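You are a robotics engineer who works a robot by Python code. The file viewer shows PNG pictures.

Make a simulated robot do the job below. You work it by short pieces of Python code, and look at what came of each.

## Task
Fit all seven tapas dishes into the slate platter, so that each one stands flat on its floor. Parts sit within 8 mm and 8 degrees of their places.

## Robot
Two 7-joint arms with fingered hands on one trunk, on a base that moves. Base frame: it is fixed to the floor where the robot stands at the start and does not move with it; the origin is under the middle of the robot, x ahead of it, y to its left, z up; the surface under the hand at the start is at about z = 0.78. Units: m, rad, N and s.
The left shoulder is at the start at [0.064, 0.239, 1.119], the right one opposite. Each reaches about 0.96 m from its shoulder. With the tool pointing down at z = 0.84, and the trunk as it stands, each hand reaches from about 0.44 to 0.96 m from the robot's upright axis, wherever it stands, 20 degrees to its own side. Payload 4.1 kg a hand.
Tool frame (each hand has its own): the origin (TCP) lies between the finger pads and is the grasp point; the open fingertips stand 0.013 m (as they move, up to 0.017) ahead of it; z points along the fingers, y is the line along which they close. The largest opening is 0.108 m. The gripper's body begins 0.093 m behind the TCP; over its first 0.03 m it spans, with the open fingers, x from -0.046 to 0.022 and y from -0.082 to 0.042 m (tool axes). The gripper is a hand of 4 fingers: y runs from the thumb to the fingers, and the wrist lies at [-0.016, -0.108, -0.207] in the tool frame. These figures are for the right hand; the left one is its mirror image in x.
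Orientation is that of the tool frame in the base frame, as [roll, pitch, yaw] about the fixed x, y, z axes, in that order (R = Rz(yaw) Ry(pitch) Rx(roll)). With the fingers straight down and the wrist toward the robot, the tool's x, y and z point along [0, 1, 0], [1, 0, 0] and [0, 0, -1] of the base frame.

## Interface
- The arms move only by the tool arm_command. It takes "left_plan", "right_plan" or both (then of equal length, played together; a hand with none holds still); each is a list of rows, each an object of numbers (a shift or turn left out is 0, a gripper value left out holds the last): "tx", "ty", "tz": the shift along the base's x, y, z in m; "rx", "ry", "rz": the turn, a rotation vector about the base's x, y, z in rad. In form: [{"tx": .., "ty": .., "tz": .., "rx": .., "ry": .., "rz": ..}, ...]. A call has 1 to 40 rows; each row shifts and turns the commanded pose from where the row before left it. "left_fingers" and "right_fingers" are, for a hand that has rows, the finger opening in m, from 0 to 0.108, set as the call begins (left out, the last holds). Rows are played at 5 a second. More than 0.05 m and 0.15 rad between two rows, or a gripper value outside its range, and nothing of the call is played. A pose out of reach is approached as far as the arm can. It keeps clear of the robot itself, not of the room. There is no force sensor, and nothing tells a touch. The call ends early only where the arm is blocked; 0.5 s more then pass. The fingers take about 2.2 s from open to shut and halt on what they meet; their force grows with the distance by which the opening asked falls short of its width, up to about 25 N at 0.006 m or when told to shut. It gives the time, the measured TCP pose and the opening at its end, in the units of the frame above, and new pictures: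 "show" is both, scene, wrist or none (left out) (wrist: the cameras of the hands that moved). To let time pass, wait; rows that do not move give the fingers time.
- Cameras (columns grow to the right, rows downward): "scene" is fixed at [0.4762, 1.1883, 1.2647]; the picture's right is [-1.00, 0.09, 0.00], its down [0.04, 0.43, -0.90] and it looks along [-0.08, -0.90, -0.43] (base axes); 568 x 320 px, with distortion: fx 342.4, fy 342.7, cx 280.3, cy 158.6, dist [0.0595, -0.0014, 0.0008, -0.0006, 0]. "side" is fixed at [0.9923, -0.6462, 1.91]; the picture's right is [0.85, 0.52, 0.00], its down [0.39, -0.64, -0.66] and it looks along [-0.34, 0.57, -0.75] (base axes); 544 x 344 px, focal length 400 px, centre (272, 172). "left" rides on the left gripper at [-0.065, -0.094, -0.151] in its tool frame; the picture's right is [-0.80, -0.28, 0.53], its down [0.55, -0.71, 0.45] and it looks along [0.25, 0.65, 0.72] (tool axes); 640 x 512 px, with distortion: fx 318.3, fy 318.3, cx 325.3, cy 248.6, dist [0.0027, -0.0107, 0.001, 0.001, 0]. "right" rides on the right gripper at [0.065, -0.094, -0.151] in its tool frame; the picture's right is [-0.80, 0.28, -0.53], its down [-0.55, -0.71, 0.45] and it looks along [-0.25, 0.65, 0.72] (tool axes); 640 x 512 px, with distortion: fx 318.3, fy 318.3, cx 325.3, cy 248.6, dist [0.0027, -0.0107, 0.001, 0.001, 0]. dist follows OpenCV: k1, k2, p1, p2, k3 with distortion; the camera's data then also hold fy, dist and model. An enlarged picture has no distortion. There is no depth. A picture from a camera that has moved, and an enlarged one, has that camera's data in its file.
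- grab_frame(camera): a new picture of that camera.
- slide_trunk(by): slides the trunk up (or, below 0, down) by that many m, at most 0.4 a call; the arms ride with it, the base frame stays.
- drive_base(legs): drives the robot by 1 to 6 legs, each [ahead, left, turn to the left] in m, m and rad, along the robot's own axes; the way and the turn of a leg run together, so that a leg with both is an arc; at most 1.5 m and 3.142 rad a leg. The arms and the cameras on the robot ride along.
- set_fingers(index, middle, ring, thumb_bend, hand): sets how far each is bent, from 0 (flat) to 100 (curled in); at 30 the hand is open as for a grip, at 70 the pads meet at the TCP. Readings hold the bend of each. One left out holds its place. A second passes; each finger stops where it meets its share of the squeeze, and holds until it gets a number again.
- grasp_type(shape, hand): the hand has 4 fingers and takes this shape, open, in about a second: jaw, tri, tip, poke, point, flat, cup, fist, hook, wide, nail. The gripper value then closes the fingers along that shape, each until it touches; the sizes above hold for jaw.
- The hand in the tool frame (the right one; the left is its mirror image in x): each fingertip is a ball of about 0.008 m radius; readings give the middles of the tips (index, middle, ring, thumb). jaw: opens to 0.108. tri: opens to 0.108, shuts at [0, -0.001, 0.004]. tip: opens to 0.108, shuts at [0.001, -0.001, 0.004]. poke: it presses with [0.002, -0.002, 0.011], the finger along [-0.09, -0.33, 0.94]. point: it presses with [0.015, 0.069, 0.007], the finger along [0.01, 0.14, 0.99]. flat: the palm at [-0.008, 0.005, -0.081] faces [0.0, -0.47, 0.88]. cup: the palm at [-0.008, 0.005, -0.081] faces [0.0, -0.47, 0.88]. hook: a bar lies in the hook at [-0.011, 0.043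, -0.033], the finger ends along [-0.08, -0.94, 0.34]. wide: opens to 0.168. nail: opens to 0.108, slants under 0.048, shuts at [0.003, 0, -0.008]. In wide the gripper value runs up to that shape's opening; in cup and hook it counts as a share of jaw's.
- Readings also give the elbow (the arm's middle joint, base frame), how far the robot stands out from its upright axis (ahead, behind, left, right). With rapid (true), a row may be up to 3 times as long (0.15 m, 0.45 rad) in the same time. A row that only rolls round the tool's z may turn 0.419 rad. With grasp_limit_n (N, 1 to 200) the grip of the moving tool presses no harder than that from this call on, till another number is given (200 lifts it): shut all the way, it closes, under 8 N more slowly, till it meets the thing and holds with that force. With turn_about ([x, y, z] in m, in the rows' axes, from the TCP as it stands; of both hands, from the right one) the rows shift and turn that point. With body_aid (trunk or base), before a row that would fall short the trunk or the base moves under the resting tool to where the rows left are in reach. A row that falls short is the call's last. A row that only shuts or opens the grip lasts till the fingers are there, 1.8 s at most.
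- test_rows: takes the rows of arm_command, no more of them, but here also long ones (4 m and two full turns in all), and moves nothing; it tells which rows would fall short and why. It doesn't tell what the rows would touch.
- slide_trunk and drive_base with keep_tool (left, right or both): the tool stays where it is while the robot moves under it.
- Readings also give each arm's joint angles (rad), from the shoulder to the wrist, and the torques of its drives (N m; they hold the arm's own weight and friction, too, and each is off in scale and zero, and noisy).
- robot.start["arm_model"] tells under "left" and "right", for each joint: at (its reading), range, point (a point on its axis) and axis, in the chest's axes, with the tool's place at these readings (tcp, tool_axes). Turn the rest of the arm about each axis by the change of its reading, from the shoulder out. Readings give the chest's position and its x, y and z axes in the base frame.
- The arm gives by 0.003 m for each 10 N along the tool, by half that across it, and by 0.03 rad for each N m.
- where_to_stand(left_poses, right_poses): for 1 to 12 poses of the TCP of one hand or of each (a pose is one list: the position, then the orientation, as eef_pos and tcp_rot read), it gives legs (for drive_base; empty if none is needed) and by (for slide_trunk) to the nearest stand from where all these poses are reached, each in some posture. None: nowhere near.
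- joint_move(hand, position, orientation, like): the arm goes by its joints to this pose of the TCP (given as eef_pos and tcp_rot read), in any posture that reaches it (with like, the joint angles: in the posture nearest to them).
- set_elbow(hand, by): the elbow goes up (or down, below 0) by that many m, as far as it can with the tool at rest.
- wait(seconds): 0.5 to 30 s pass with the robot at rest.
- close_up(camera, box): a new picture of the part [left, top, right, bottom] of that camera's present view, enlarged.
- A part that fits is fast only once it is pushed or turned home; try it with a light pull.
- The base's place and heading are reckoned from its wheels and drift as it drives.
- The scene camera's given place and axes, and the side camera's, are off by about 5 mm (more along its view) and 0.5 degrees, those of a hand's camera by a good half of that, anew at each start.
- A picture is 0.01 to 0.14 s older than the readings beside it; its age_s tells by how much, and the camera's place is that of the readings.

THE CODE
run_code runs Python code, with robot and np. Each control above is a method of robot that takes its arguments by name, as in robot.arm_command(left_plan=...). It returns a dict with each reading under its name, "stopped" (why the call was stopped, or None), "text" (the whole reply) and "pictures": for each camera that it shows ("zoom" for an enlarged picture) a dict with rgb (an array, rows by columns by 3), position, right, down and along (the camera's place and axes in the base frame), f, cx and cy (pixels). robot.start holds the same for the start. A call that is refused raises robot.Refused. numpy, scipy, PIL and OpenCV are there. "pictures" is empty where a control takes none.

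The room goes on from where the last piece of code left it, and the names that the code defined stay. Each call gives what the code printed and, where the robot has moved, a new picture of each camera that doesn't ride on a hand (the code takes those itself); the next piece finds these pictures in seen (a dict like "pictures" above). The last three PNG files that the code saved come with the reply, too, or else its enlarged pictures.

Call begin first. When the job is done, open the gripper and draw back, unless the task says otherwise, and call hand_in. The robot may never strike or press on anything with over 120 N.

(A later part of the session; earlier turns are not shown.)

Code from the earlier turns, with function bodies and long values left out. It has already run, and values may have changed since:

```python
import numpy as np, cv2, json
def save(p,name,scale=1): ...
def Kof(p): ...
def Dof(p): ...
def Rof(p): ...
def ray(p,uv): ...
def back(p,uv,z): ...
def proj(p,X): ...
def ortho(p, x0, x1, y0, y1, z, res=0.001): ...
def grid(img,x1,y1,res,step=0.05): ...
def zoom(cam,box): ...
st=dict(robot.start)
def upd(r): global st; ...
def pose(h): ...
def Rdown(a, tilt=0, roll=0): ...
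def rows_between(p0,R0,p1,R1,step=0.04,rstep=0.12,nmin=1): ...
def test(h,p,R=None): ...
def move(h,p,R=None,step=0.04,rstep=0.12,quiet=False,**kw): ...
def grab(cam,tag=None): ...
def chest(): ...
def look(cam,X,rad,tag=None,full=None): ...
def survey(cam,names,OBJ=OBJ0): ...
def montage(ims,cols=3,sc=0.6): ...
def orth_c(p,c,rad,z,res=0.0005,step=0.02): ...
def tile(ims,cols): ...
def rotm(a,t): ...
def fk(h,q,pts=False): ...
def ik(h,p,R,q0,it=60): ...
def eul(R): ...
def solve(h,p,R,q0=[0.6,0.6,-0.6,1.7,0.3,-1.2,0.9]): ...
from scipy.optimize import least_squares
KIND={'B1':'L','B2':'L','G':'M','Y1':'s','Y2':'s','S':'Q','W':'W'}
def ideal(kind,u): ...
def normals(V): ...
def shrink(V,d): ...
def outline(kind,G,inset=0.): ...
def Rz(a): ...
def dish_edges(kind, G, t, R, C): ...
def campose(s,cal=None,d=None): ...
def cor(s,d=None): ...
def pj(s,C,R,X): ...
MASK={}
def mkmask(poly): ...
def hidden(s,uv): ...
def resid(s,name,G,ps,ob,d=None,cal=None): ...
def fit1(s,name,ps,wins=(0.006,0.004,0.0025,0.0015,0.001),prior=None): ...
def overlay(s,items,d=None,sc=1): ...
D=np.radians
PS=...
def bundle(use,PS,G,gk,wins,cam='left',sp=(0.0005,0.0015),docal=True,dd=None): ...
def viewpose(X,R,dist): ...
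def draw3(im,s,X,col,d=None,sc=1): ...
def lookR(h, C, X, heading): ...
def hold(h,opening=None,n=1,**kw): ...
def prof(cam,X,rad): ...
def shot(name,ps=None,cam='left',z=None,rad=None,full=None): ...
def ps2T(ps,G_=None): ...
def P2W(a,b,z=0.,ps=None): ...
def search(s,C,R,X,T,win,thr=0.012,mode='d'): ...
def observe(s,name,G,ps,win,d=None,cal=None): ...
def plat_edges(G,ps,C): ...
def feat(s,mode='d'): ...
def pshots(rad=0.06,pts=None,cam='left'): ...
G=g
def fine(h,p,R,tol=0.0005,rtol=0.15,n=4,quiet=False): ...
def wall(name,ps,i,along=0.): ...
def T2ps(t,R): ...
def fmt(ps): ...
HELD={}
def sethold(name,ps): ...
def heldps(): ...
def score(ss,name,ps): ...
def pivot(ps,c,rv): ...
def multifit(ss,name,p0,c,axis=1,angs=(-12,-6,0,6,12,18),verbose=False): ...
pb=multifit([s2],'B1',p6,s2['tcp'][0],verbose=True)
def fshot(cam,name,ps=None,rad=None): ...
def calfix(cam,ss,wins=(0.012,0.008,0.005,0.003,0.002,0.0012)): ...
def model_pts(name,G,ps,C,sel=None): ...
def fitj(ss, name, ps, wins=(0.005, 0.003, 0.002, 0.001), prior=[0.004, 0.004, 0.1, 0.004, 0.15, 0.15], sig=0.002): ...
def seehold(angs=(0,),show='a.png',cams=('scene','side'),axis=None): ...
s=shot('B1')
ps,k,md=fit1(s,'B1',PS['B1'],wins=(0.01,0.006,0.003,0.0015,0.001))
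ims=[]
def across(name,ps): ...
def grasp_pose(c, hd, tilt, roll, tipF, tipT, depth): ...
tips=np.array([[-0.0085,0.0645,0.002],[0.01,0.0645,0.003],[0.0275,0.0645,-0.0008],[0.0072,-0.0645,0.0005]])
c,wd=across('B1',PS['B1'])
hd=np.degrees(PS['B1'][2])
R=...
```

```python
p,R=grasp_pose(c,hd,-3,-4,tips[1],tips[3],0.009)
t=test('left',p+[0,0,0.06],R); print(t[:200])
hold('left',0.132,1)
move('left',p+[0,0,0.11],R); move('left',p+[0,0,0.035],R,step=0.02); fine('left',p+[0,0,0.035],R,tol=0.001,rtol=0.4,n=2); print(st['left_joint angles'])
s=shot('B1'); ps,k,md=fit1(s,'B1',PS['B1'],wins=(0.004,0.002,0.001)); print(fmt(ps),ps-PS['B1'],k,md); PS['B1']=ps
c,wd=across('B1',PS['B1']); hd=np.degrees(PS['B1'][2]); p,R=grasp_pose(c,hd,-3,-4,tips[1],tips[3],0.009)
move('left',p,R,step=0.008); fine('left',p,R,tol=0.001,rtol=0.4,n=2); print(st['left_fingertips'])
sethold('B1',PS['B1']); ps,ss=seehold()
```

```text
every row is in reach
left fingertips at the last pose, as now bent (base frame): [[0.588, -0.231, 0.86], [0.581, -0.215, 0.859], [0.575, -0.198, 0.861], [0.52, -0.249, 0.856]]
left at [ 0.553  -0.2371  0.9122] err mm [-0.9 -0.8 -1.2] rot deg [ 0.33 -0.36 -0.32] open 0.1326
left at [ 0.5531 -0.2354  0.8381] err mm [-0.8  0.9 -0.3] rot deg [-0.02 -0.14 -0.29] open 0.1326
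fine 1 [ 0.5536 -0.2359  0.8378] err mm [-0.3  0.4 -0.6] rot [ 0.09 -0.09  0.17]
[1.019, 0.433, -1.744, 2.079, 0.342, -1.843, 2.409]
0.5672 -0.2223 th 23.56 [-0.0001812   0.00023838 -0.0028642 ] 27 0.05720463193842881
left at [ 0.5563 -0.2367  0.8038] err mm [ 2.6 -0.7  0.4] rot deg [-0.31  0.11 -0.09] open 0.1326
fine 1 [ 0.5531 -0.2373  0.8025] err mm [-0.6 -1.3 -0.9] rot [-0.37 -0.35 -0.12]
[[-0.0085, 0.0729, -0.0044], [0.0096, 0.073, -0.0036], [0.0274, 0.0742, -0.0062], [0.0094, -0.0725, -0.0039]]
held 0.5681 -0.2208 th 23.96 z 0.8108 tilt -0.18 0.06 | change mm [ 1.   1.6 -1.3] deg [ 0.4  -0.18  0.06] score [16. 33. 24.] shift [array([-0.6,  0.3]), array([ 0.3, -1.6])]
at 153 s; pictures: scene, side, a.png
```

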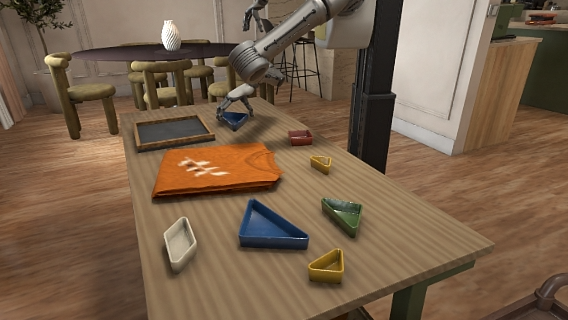

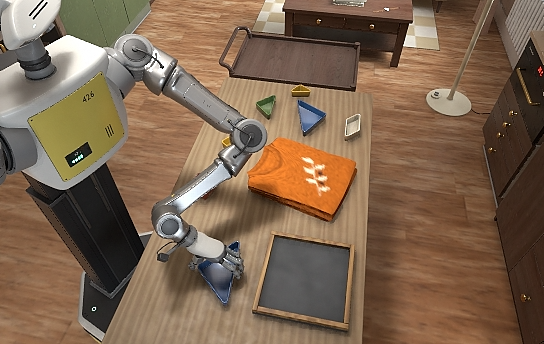

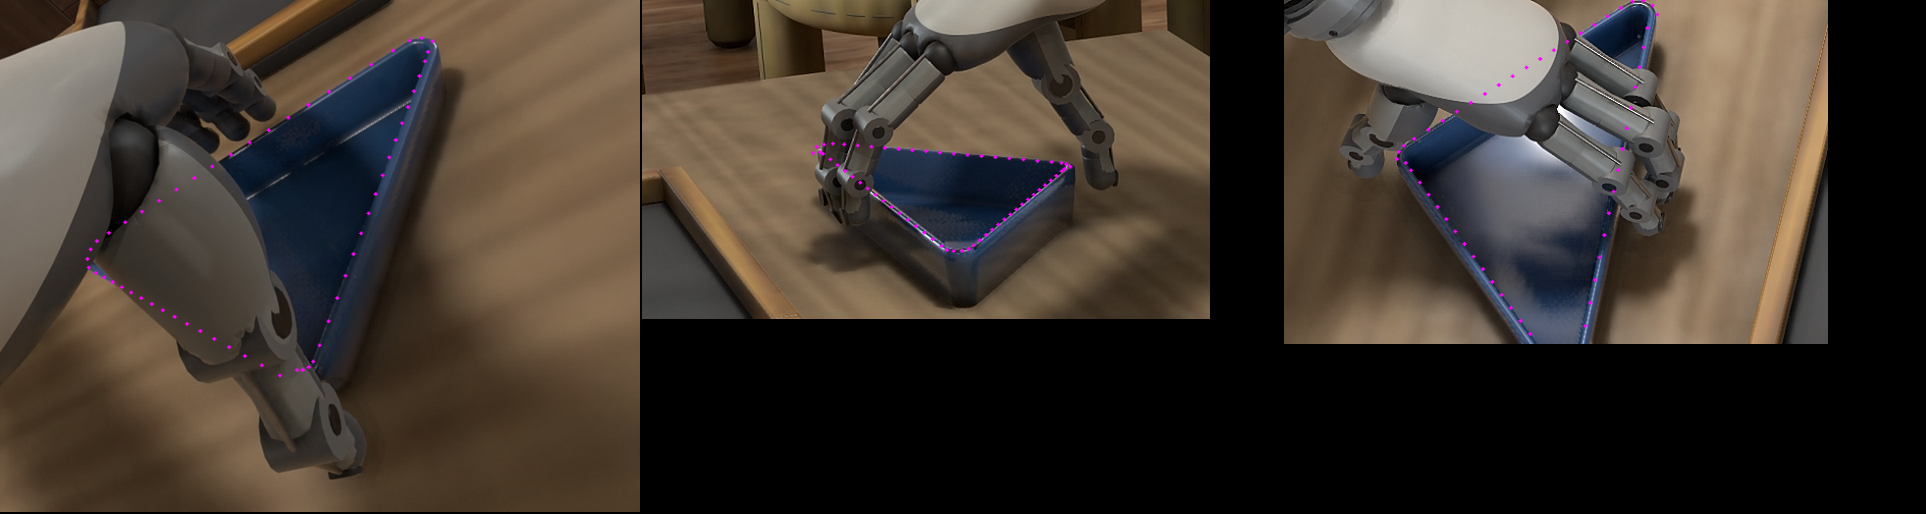

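```python
hold('left',0.098,4,grasp_limit_n=20); print(st['left_opening'],st['left_fingertips'],st['left_eef_pos'])
ps,ss=seehold(show='a.png')
move('left',pose('left')[0]+[0,0,0.012],R,step=0.004); hold('left',None,3); print(st['left_opening'],st['left_fingertips'])
ps,ss=seehold(show='b.png')
```

```text
0.1063 [[-0.0084, 0.0647, 0.0025], [0.0101, 0.0615, 0.0038], [0.0277, 0.0627, -0.0001], [0.0079, -0.063, 0.0013]] [0.5524, -0.2375, 0.803]
held 0.5685 -0.2222 th 23.48 z 0.8100 tilt -0.21 0.01 | change mm [ 1.1 -1.4 -1.2] deg [-0.69  0.03 -0.27] score [18. 33. 18.] shift [array([-0.4,  0.5]), array([-0.5,  0.2])]
left at [ 0.5531 -0.2362  0.8142] err mm [ 0.7  1.3 -0.8] rot deg [ 0.19 -0.05  0.05] open 0.1063
0.1063 [[-0.0089, 0.0625, 0.0028], [0.0094, 0.0627, 0.0036], [0.0277, 0.0627, -0.0001], [0.0079, -0.063, 0.0013]]
held 0.5695 -0.2224 th 23.22 z 0.8218 tilt 0.87 -0.15 | change mm [ 0.3 -1.4  0.5] deg [-0.21  0.39  0.01] score [20. 40. 24.] shift [array([-1.9, -0.9]), array([0.1, 0.4])]
at 157 s; pictures: scene, side, a.png, b.png
```

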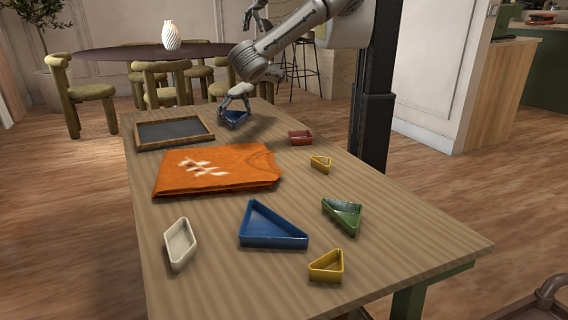

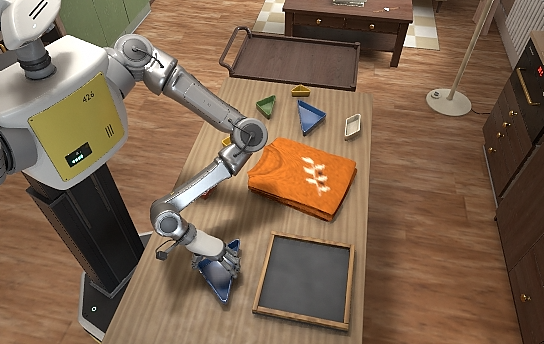

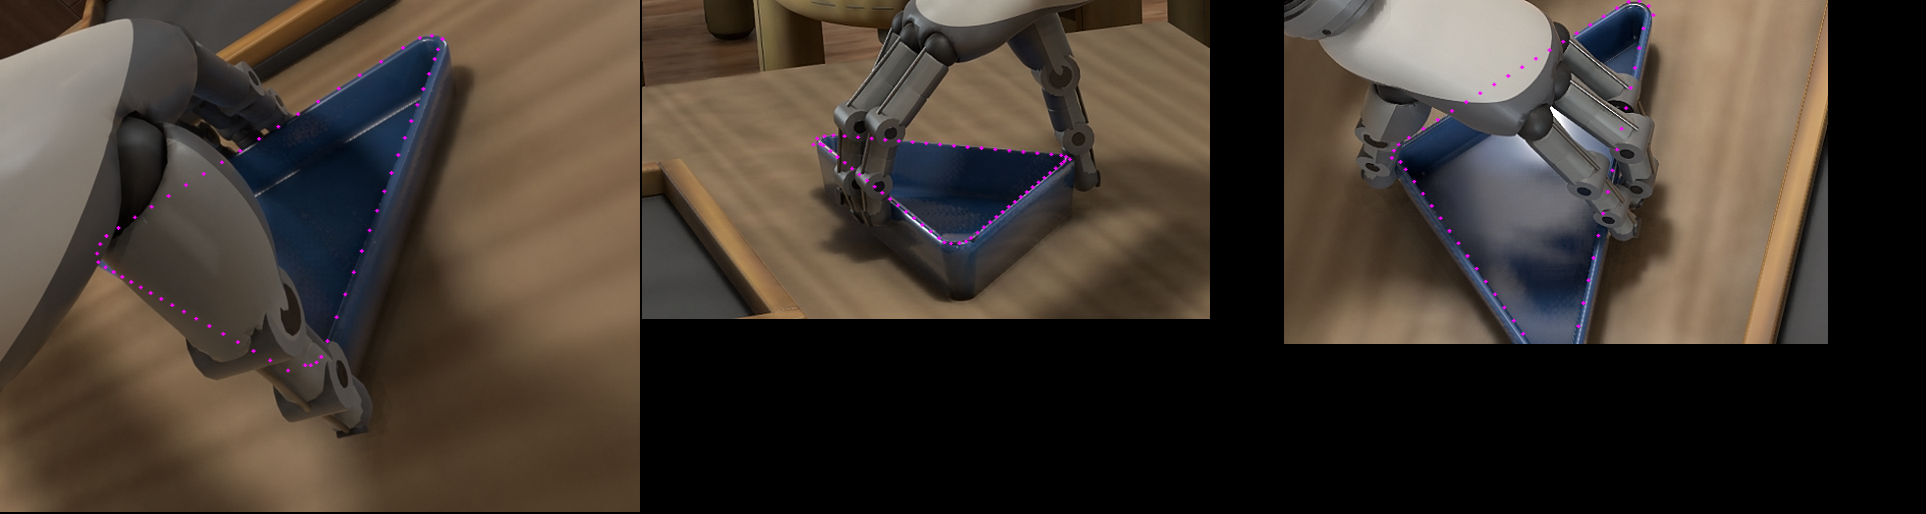

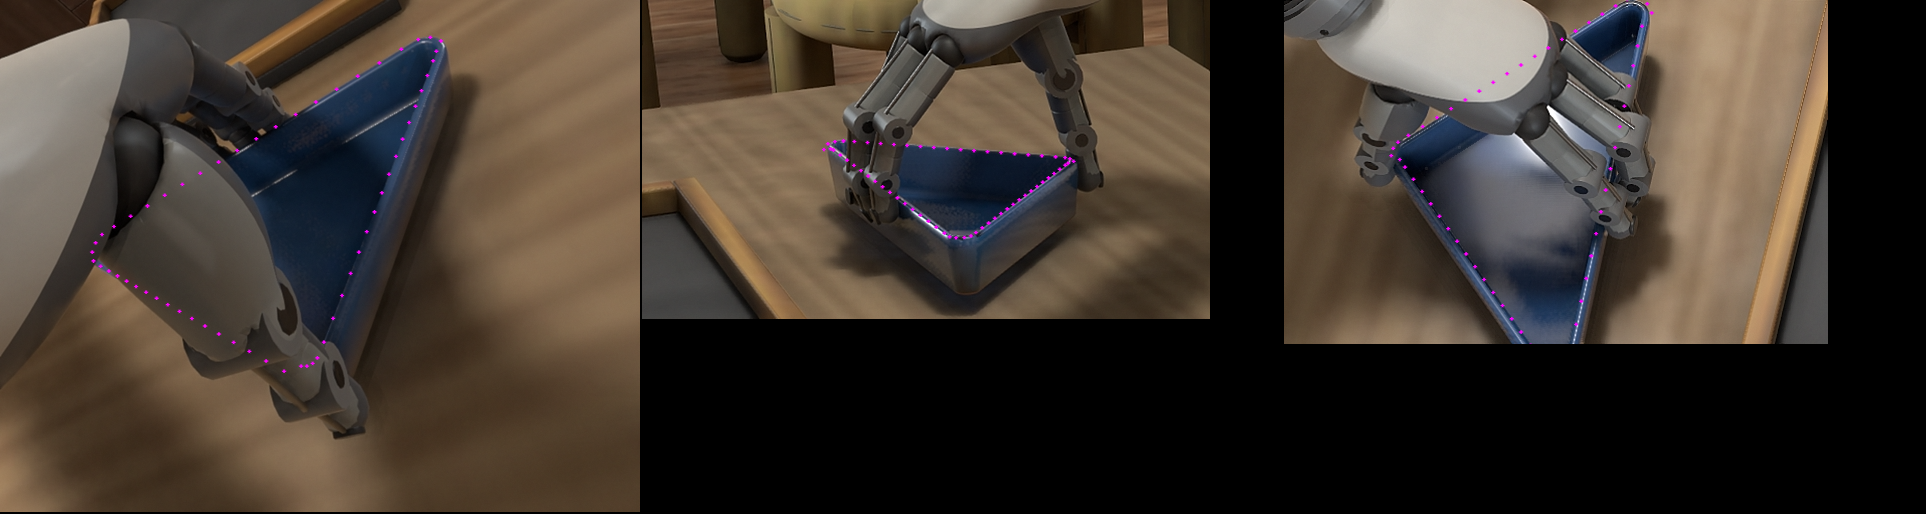

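```python
k_=1.008
TG={'LF':(0.08*k_,0,0),'LR':(0,-0.08*k_,-90),'G':(-0.08*k_,0.08*k_,-45),'YL':(0.06*k_,0.1*k_,90),'S':(0,0.06*k_,45),'YC':(-0.04*k_,0,180),'W':(-0.09*k_,-0.03*k_,0)}
ZP=G['zf']+G['H']
PL={}   # placed dishes in the platter frame: a,b,theta(deg)
def p2ps(abt,z=None,P=None):
    P=PS['P'] if P is None else P; w=P2W(abt[0],abt[1],0,P); return np.array([w[0],w[1],P[2]+D(abt[2]),ZP if z is None else z])
def ps2p(ps,P=None):
    P=PS['P'] if P is None else P; v=Rz(P[2]).T@[ps[0]-P[0],ps[1]-P[1],0]; return np.array([v[0],v[1],(np.degrees(ps[2]-P[2])+180)%360-180])
def fp(x): return 'a %.1f b %.1f th %.2f'%(x[0]*1000,x[1]*1000,x[2])
def hullmask(s,name,ps,grow=3):
    t,R=ps2T(ps); P,N=outline(KIND[name],G); X=np.vstack([np.c_[P,np.zeros(len(P))],np.c_[P,np.full(len(P),-G['H'])]])@R.T+t
    C,Rc=campose(s); X=X[(X-C)@Rc[2]>0.02]; m=np.zeros(s['rgb'].shape[:2],np.uint8)
    if len(X)>3:
        uv=np.clip(pj(s,C,Rc,X),-20000,20000); h=cv2.convexHull(uv.astype(np.int32)); cv2.fillConvexPoly(m,h,1)
    g=int(grow*s['f']/250)*2+1
    return cv2.dilate(m,np.ones((g,g),np.uint8))
def seeplatter(held=True,rad=0.06,show=None,prior=0.003,wins=(0.004,0.002,0.001)):
    ss=pshots(rad)
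    for s in ss:
        s['occ']={n:hullmask(s,n,p2ps(PL[n])) for n in PL}
        if held: s['occ'][HELD['name']]=hullmask(s,HELD['name'],heldps())
    ps,k,md=fit1(ss,'P',PS['P'],wins=wins,prior=[prior/0.3,prior/0.3,0.02])
    print('platter',fmt(ps),'change mm',((ps-PS['P'])[:2]*1000).round(1),k,round(md,2),len(ss)); 
    if show: save(montage([overlay(s,[('P',ps)]) for s in ss],3,0.7),show)
    return ps
def hand_for(ps):
    t,R=ps2T(ps); Rt=R@HELD['R'].T; return t-Rt@HELD['t'],Rt
def carry(ps,step=0.015,rstep=0.06,precise=False,**kw):
    p,R=hand_for(ps); r=move('left',p,R,step=step,rstep=rstep,quiet=precise,**kw)
    if precise and not r.get('stopped'): fine('left',p,R,tol=0.0008,rtol=0.35,n=3)
    return r
# in-hand height and tilt: as it stood on the table when the grip closed
h=heldps(); print(fmt(h)); h[3]+=0.0015; sethold('B1',h)
h[3]=0.865; h[4:]=0; carry(h,step=0.008)
tgt=p2ps(np.array(TG['LF'])+[-0.005,0,0],0.865); print(test('left',*hand_for(tgt))[:150])
carry(tgt); ps,ss=seehold(); Pn=seeplatter(show='b.png'); print(st['left_opening'],st['left_joint angles'])
```

```text
0.5695 -0.2224 th 23.22 z 0.8218 tilt 0.87 -0.15
left at [ 0.5539 -0.2355  0.8562] err mm [0.8 0.8 0.3] rot deg [ 0.27 -0.17 -0.05] open 0.1059
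every row is in reach
left fingertips at the last pose, as now bent (base frame): [[0.91, -0.084, 0.857], [0.904, -0.068, 0.855], [0.897, -0.051, 0.85
left at [ 0.8493 -0.0986  0.8561] err mm [ 0.6 -2.4  0.2] rot deg [0.11 0.06 0.09] open 0.0974
held 0.8666 -0.0845 th 18.65 z 0.8649 tilt -0.59 -0.03 | change mm [ 0.   1.3 -0.3] deg [-0.78 -0.72 -0.05] score [ 9. 16. 12.] shift [array([1.4, 0.5]), array([0. , 1.2])]
platter 0.7955 -0.1085 th 19.42 change mm [ 0.8 -0.1] 40 0.07 3
0.0974 [1.187, 0.632, -1.641, 1.405, 0.564, -1.031, 1.878]
at 164 s; pictures: scene, side, a.png, b.png
```

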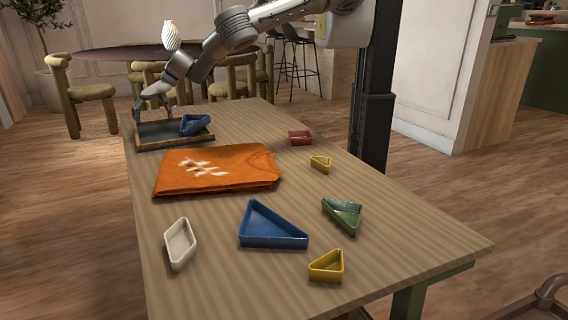

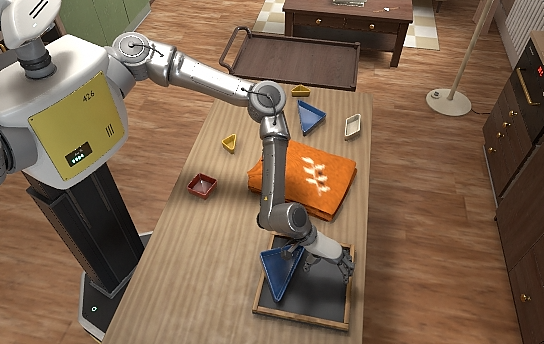

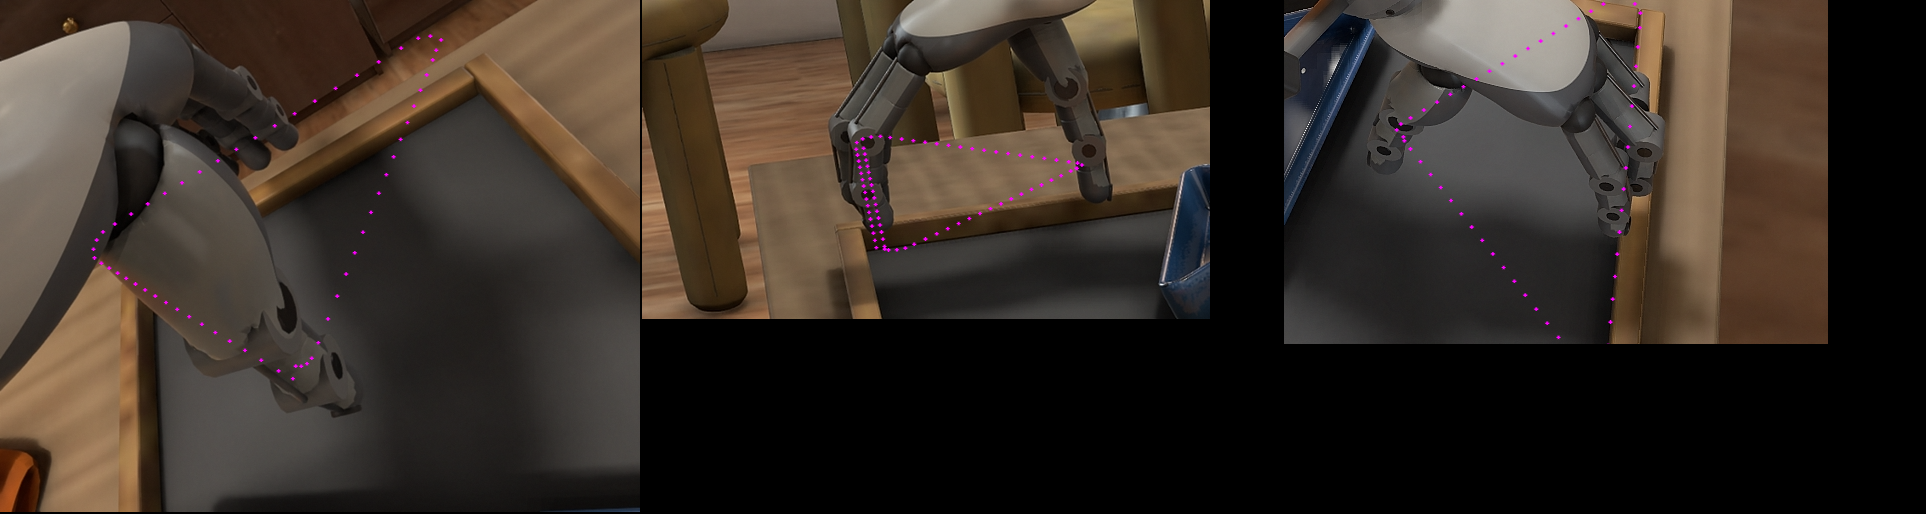

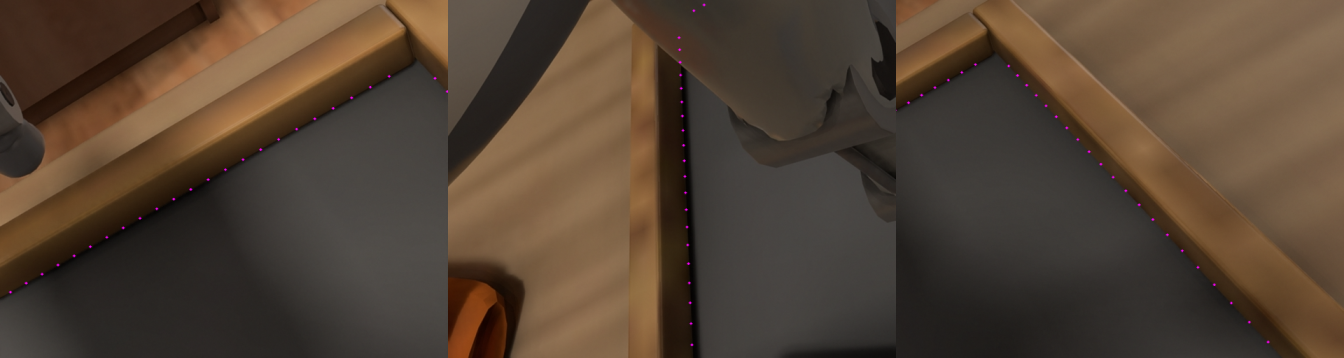

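```python
move('left',pose('left')[0]+[0,0,0.10]); upd(robot.grasp_type(shape='tri',hand='left')); hold('left',0.026,1); CURMASK='pinch'
move('left',[0.76,-0.04,1.0],Rdown(10))
p=grab('left'); save(grid(ortho(cor(p),0.58,0.98,-0.30,0.10,0.83,0.0005),0.98,0.10,0.0005,0.05),'a.png')
sc=prof('scene',[0.72,-0.12,0.82],0.08); sd=prof('side',[0.74,-0.12,0.82],0.14); save(tile([sc['rgb'],sd['rgb']],2),'b.png',1.4)
```

```text
left at [ 0.8472 -0.097   0.9573] err mm [-2.1  1.6  1.2] rot deg [-0.18 -0.18  0.12] open 0.0977
left at [ 0.7611 -0.0401  1.0012] err mm [ 1.1 -0.1  1.2] rot deg [-0.19  0.06 -0.13] open 0.0246
at 169 s; pictures: scene, side, a.png, b.png
```

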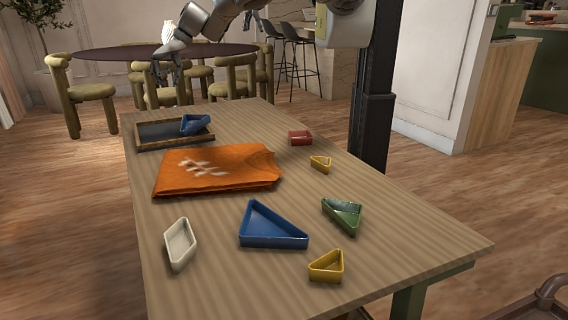

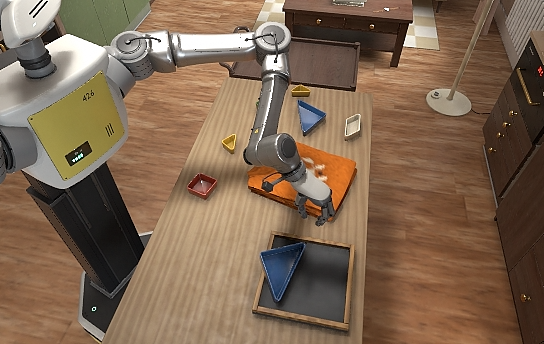

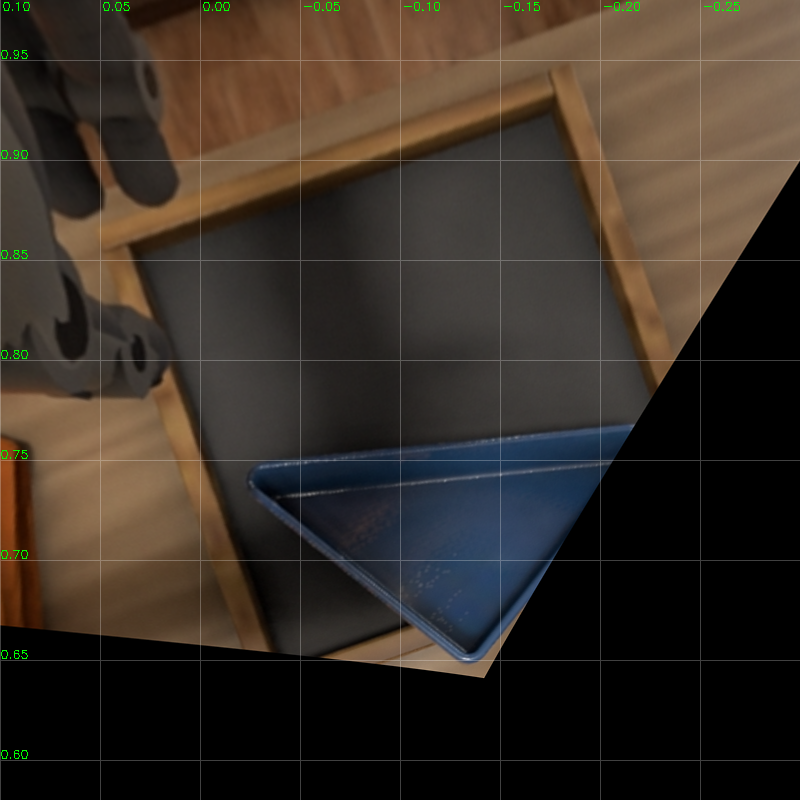

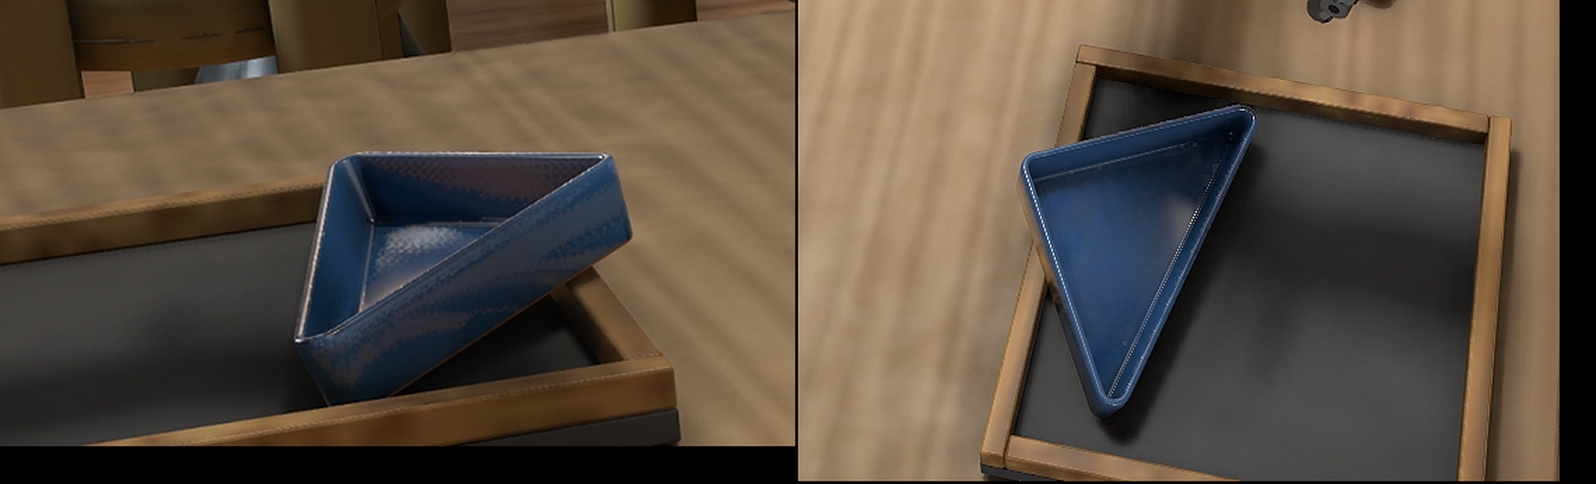

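```python
move('left',[0.72,-0.06,0.97],Rdown(5))
g0=np.array([0.718,-0.125,D(6),0.835,0,D(14)])
ss=[shot('B1',g0),fshot('scene','B1',g0),fshot('side','B1',g0,0.11)]
best=[]
for dx in(-0.004,0,0.004):
  for dy in(-0.005,0,0.005):
    ps,scs,ds=fitj(ss,'B1',g0+[dx,dy,0,0,0,0],wins=(0.008,0.005,0.003,0.002,0.001),prior=[.01,.01,.2,.01,.2,.2]); best.append((sum(scs),ps,scs,ds))
best.sort(key=lambda x:-x[0]); _,ps,scs,ds=best[0]; print(fmt(ps),np.round(scs),ds)
save(tile([overlay(s,[('B1',ps)],d) for s,d in zip(ss,ds)],3),'a.png'); PS['B1']=ps
Pn=seeplatter(held=False); print(fp(ps2p(ps)))
```

```text
left at [ 0.7189 -0.0613  0.9697] err mm [-1.1 -1.3 -0.3] rot deg [0.15 0.28 0.28] open 0.0246
0.7235 -0.1277 th 6.12 z 0.8250 tilt 0.63 14.20 [37. 34. 40.] [None, array([-0.00373013,  0.00760478,  0.        ,  0.        ,  0.        ,
        0.        ]), array([-0.00012957,  0.00405202,  0.        ,  0.        ,  0.        ,
        0.        ])]
platter 0.7952 -0.1085 th 19.31 change mm [ 0.5 -0.1] 140 0.12 6
a -73.5 b 5.4 th -13.22
at 170 s; pictures: scene, side, a.png
```

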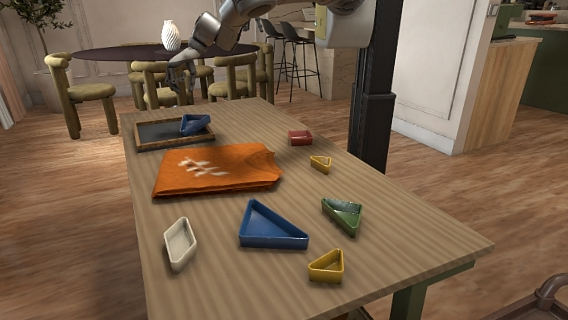

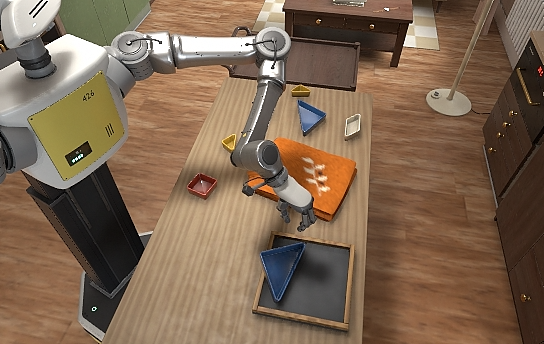

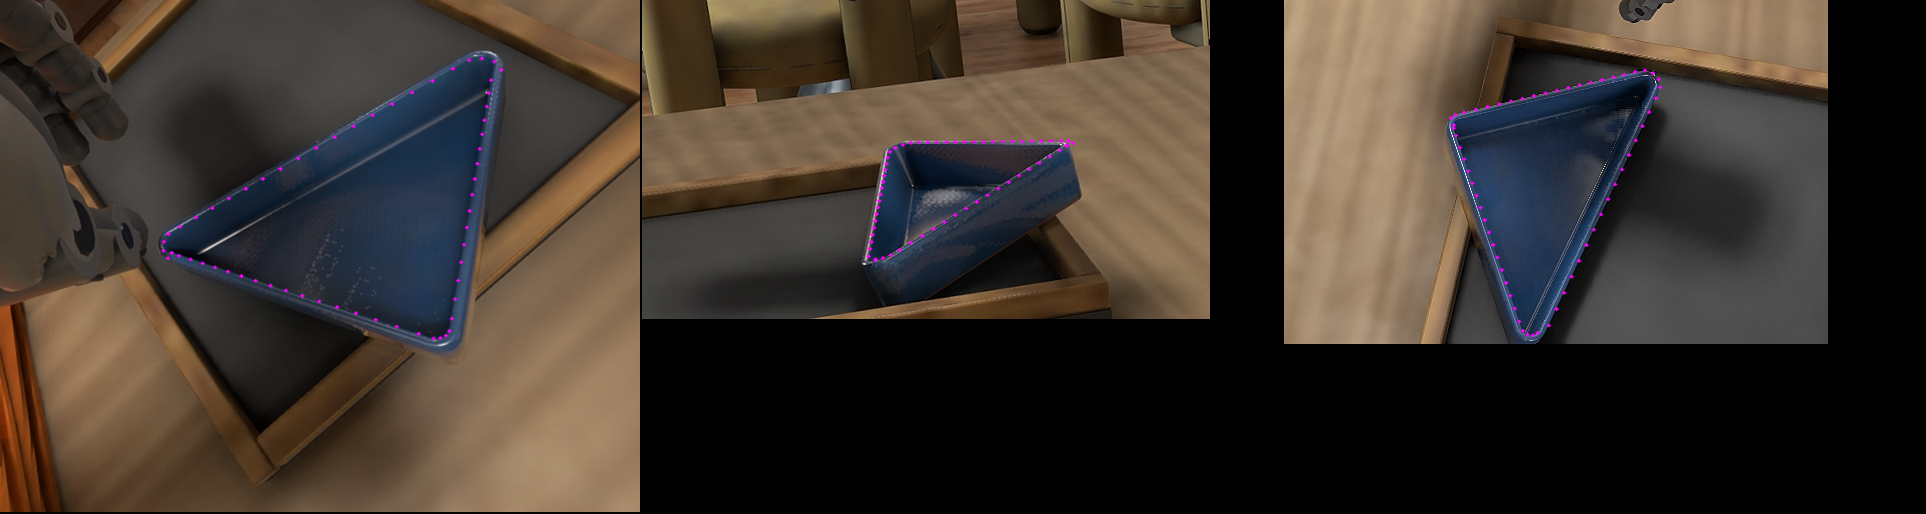

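```python
best=[]
for dx in(-0.003,0,0.003):
  for ti in(12,15):
    g0=np.array([0.7215+dx,-0.1265,D(6.1),0.8335,0,D(ti)])
    ps,scs,ds=fitj(ss,'B1',g0,wins=(0.004,0.0025,0.0015,0.001),prior=[.01,.01,.2,.0003,.01,.2],sig=0.001); best.append((sum(scs),ps,scs,ds))
best.sort(key=lambda x:-x[0])
for _,ps,scs,ds in best[:3]: print(fmt(ps),np.round(scs),[(d[:2]*1000).round(1) for d in ds[1:]])
_,ps,scs,ds=best[0]
save(tile([overlay(s,[('B1',ps)],d) for s,d in zip(ss,ds)],3),'a.png'); PS['B1']=ps
print(fp(ps2p(ps)),wall('B1',ps,0))
```

```text
0.7233 -0.1278 th 5.98 z 0.8327 tilt 0.14 13.64 [46. 38. 39.] [array([-2.7,  0.2]), array([-0.1,  0.3])]
0.7233 -0.1278 th 5.97 z 0.8327 tilt 0.14 13.65 [46. 38. 39.] [array([-2.7,  0.1]), array([-0.2,  0.3])]
0.7233 -0.1277 th 5.97 z 0.8327 tilt 0.14 13.65 [46. 38. 39.] [array([-2.7,  0.1]), array([-0.2,  0.2])]
a -73.7 b 5.4 th -13.36 (array([ 0.75886149, -0.12402417,  0.82398557]), np.float64(5.992114220946411))
at 170 s; pictures: a.png
```

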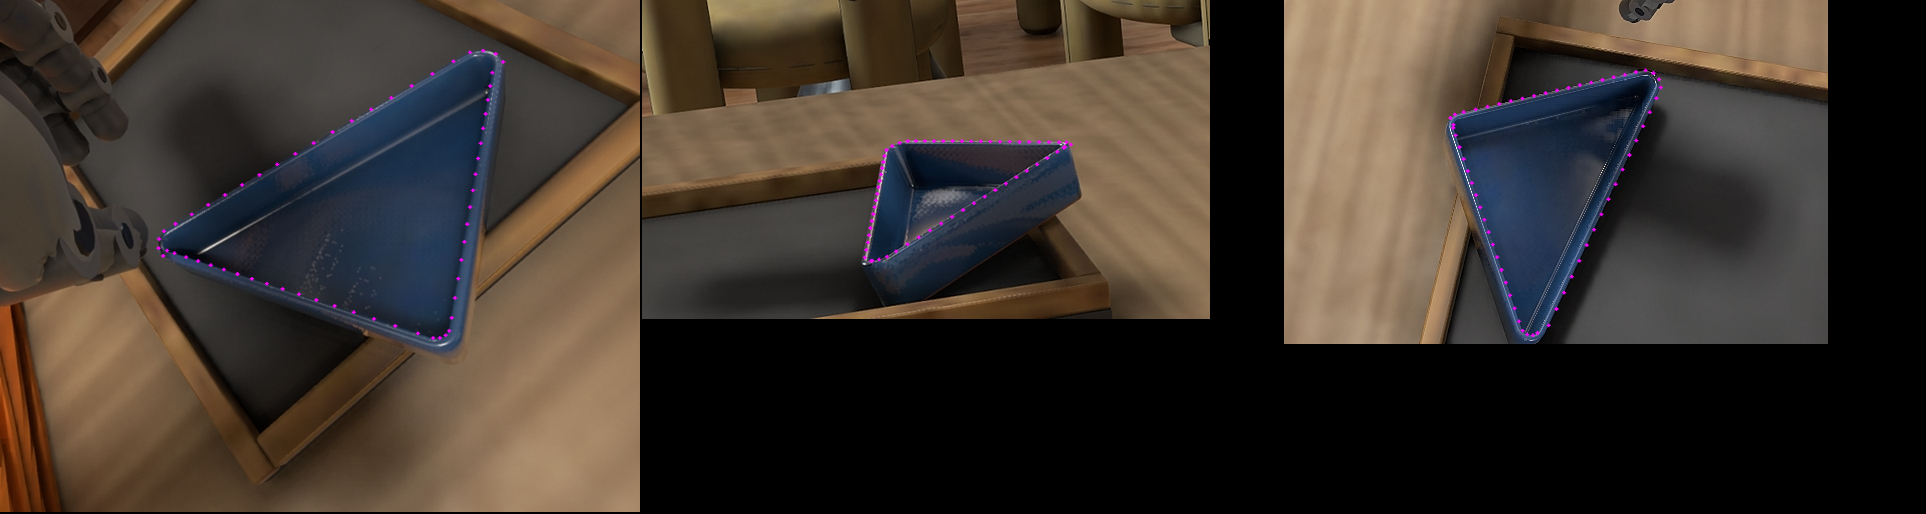

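```python
TIP=np.array([[-0.009,0.008,0.004],[0.009,0.008,0.004],[-0.001,-0.009,0.0015]])
def pinch_pose(name,ps,i,tilt,depth,along=0.):
    # tilt: lean of the hand against the dish; depth: finger middles under the rim, along the wall
    w,hd=wall(name,ps,i,along); t,Rd=ps2T(ps); N=normals(ideal(KIND[name],G['u']))[i]
    R=Rd@Rdown(np.degrees(np.arctan2(N[1],N[0])),tilt); n=Rd@np.r_[N,0]; up=Rd[:,2]
    F=R@TIP[:2].mean(0); T=R@TIP[2]
    return w-n*((F+T)@n/2)-up*(depth+F@up),R
p,R=pinch_pose('B1',PS['B1'],0,2,0.015); up=ps2T(PS['B1'])[1][:,2]; print(p,test('left',p,R)[:100])
move('left',p+up*0.06,R); move('left',p+up*0.028,R,step=0.015); fine('left',p+up*0.028,R,tol=0.001,rtol=0.4,n=2)
move('left',p,R,step=0.007); fine('left',p,R,tol=0.001,rtol=0.4,n=2)
sethold('B1',PS['B1']); ps,ss=seehold(show='a.png')
hold('left',0.0,3,grasp_limit_n=200); print(st['left_opening'],st['left_fingertips'],st['left_eef_pos'])
ps,ss=seehold(show='b.png')
```

```text
[ 0.75691986 -0.12420206  0.81342426] every row is in reach
left fingertips at the last pose, as now bent (base frame): [[0.777, -0.13, 0.
left at [ 0.7694 -0.1208  0.873 ] err mm [-1.6  2.1  1.3] rot deg [-0.3  -0.11 -0.16] open 0.0246
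left at [ 0.7633 -0.1237  0.8386] err mm [-0.2 -0.1 -2. ] rot deg [ 0.27 -0.05 -0.28] open 0.0246
fine 1 [ 0.764  -0.123   0.8413] err mm [0.5 0.6 0.7] rot [ 0.26  0.12 -0.22]
left at [ 0.7577 -0.1236  0.8129] err mm [ 0.8  0.6 -0.5] rot deg [ 0.25  0.18 -0.1 ] open 0.0246
fine 1 [ 0.7555 -0.124   0.8128] err mm [-1.4  0.2 -0.6] rot [-0.21  0.19  0.53]
held 0.7226 -0.1267 th 5.86 z 0.8342 tilt -0.02 13.45 | change mm [-0.7  1.1  1.5] deg [-0.12 -0.16 -0.19] score [35. 34. 28.] shift [array([-0.9, -1.5]), array([-0.3, -1.3])]
0.0 [[-0.0054, 0.0051, 0.0038], [0.0121, 0.0049, 0.0028], [0.0257, -0.008, -0.0661], [-0.0011, -0.0091, 0.0031]] [0.7556, -0.1239, 0.8127]
held 0.7240 -0.1264 th 7.83 z 0.8316 tilt 0.89 13.36 | change mm [ 1.3  0.2 -2.5] deg [ 2.13  0.8  -0.03] score [27. 28. 16.] shift [array([-2. ,  0.4]), array([ 1.1, -0.8])]
at 178 s; pictures: scene, side, a.png, b.png
```

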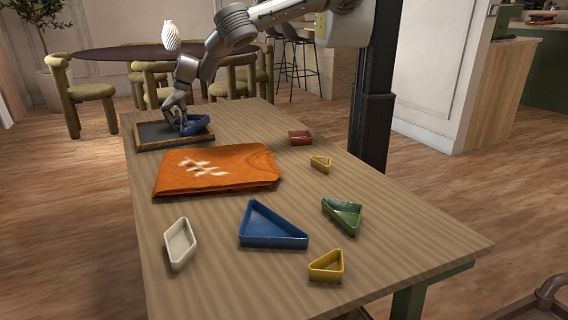

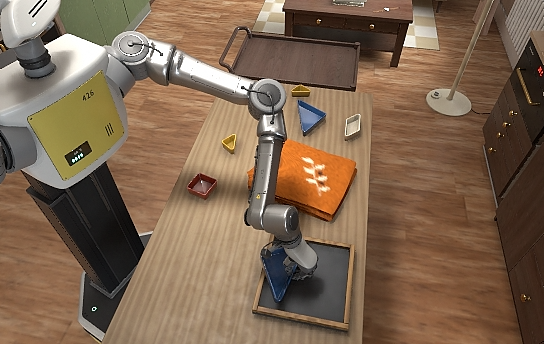

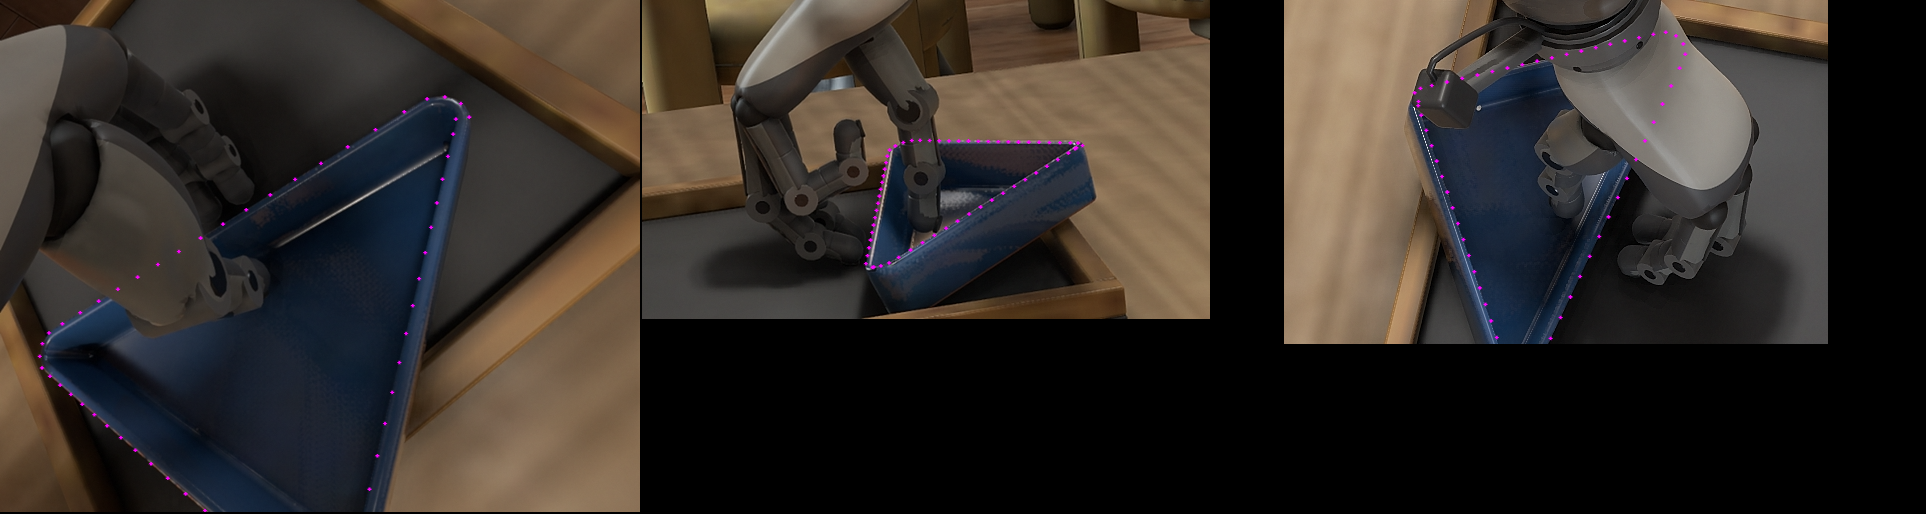

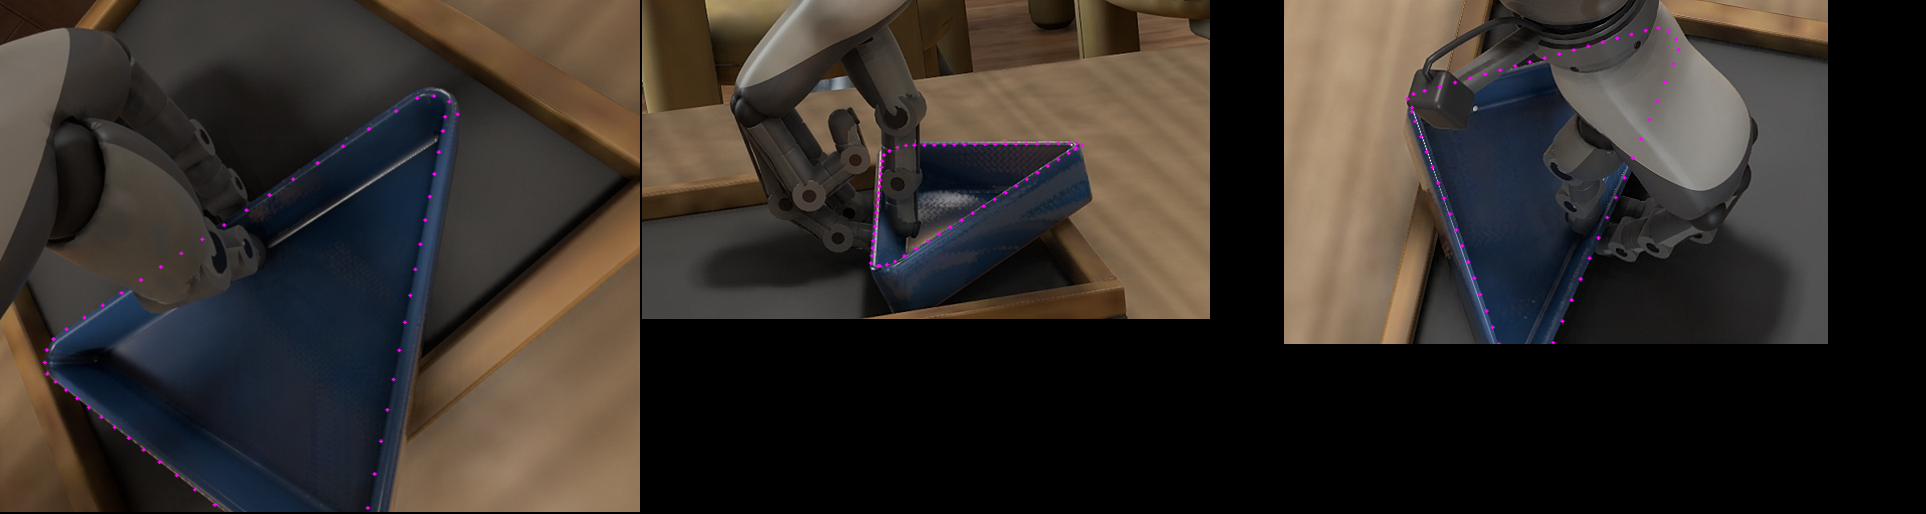

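```python
A=Rz(PS['P'][2])[:,0]; B=Rz(PS['P'][2])[:,1]; Z=np.array([0,0,1.])
p,R=pose('left')
move('left',p+A*0.022+Z*0.001,Rz(D(4))@R,step=0.003); print(st['left_fingertips']); ps,ss=seehold((-6,-3,0,3,6),show='a.png'); print(fp(ps2p(ps)))
p,R=pose('left')
move('left',p+A*0.025,Rz(D(4))@R,step=0.003); print(st['left_fingertips']); ps,ss=seehold((-12,-8,-4,0,4,8,12),show='b.png'); print(fp(ps2p(ps)))
```

```text
left at [ 0.7774 -0.1195  0.8137] err mm [ 1.  -2.9  0. ] rot deg [-0.09  0.16 -0.39] open 0.0
[[-0.0054, 0.0051, 0.0038], [0.0101, 0.0042, 0.0038], [0.0269, -0.0042, -0.0704], [-0.0011, -0.0091, 0.0031]]
held 0.7441 -0.1276 th 15.40 z 0.8337 tilt 1.14 9.26 | change mm [-2.  -3.6  1. ] deg [ 3.96  0.3  -4.28] score [35. 33. 26.] shift [array([-1., -3.]), array([ 0. , -2.1])]
a -54.0 b -1.3 th -3.94
left at [ 0.8003 -0.1084  0.8137] err mm [-0.7  2.8  0. ] rot deg [ 0.18 -0.25  0.01] open 0.0
[[-0.0101, 0.0047, 0.0035], [0.0089, 0.0049, 0.0031], [0.0269, -0.0042, -0.0704], [-0.0001, -0.0096, 0.0034]]
held 0.7653 -0.1188 th 15.90 z 0.8297 tilt 0.01 -0.79 | change mm [-2.2 -0.  -3.9] deg [-3.52 -1.22 -9.75] score [15. 29. 15.] shift [array([-2.2, -2.5]), array([ 0.6, -0.5])]
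a -31.1 b -0.1 th -3.44
at 183 s; pictures: scene, side, a.png, b.png
```

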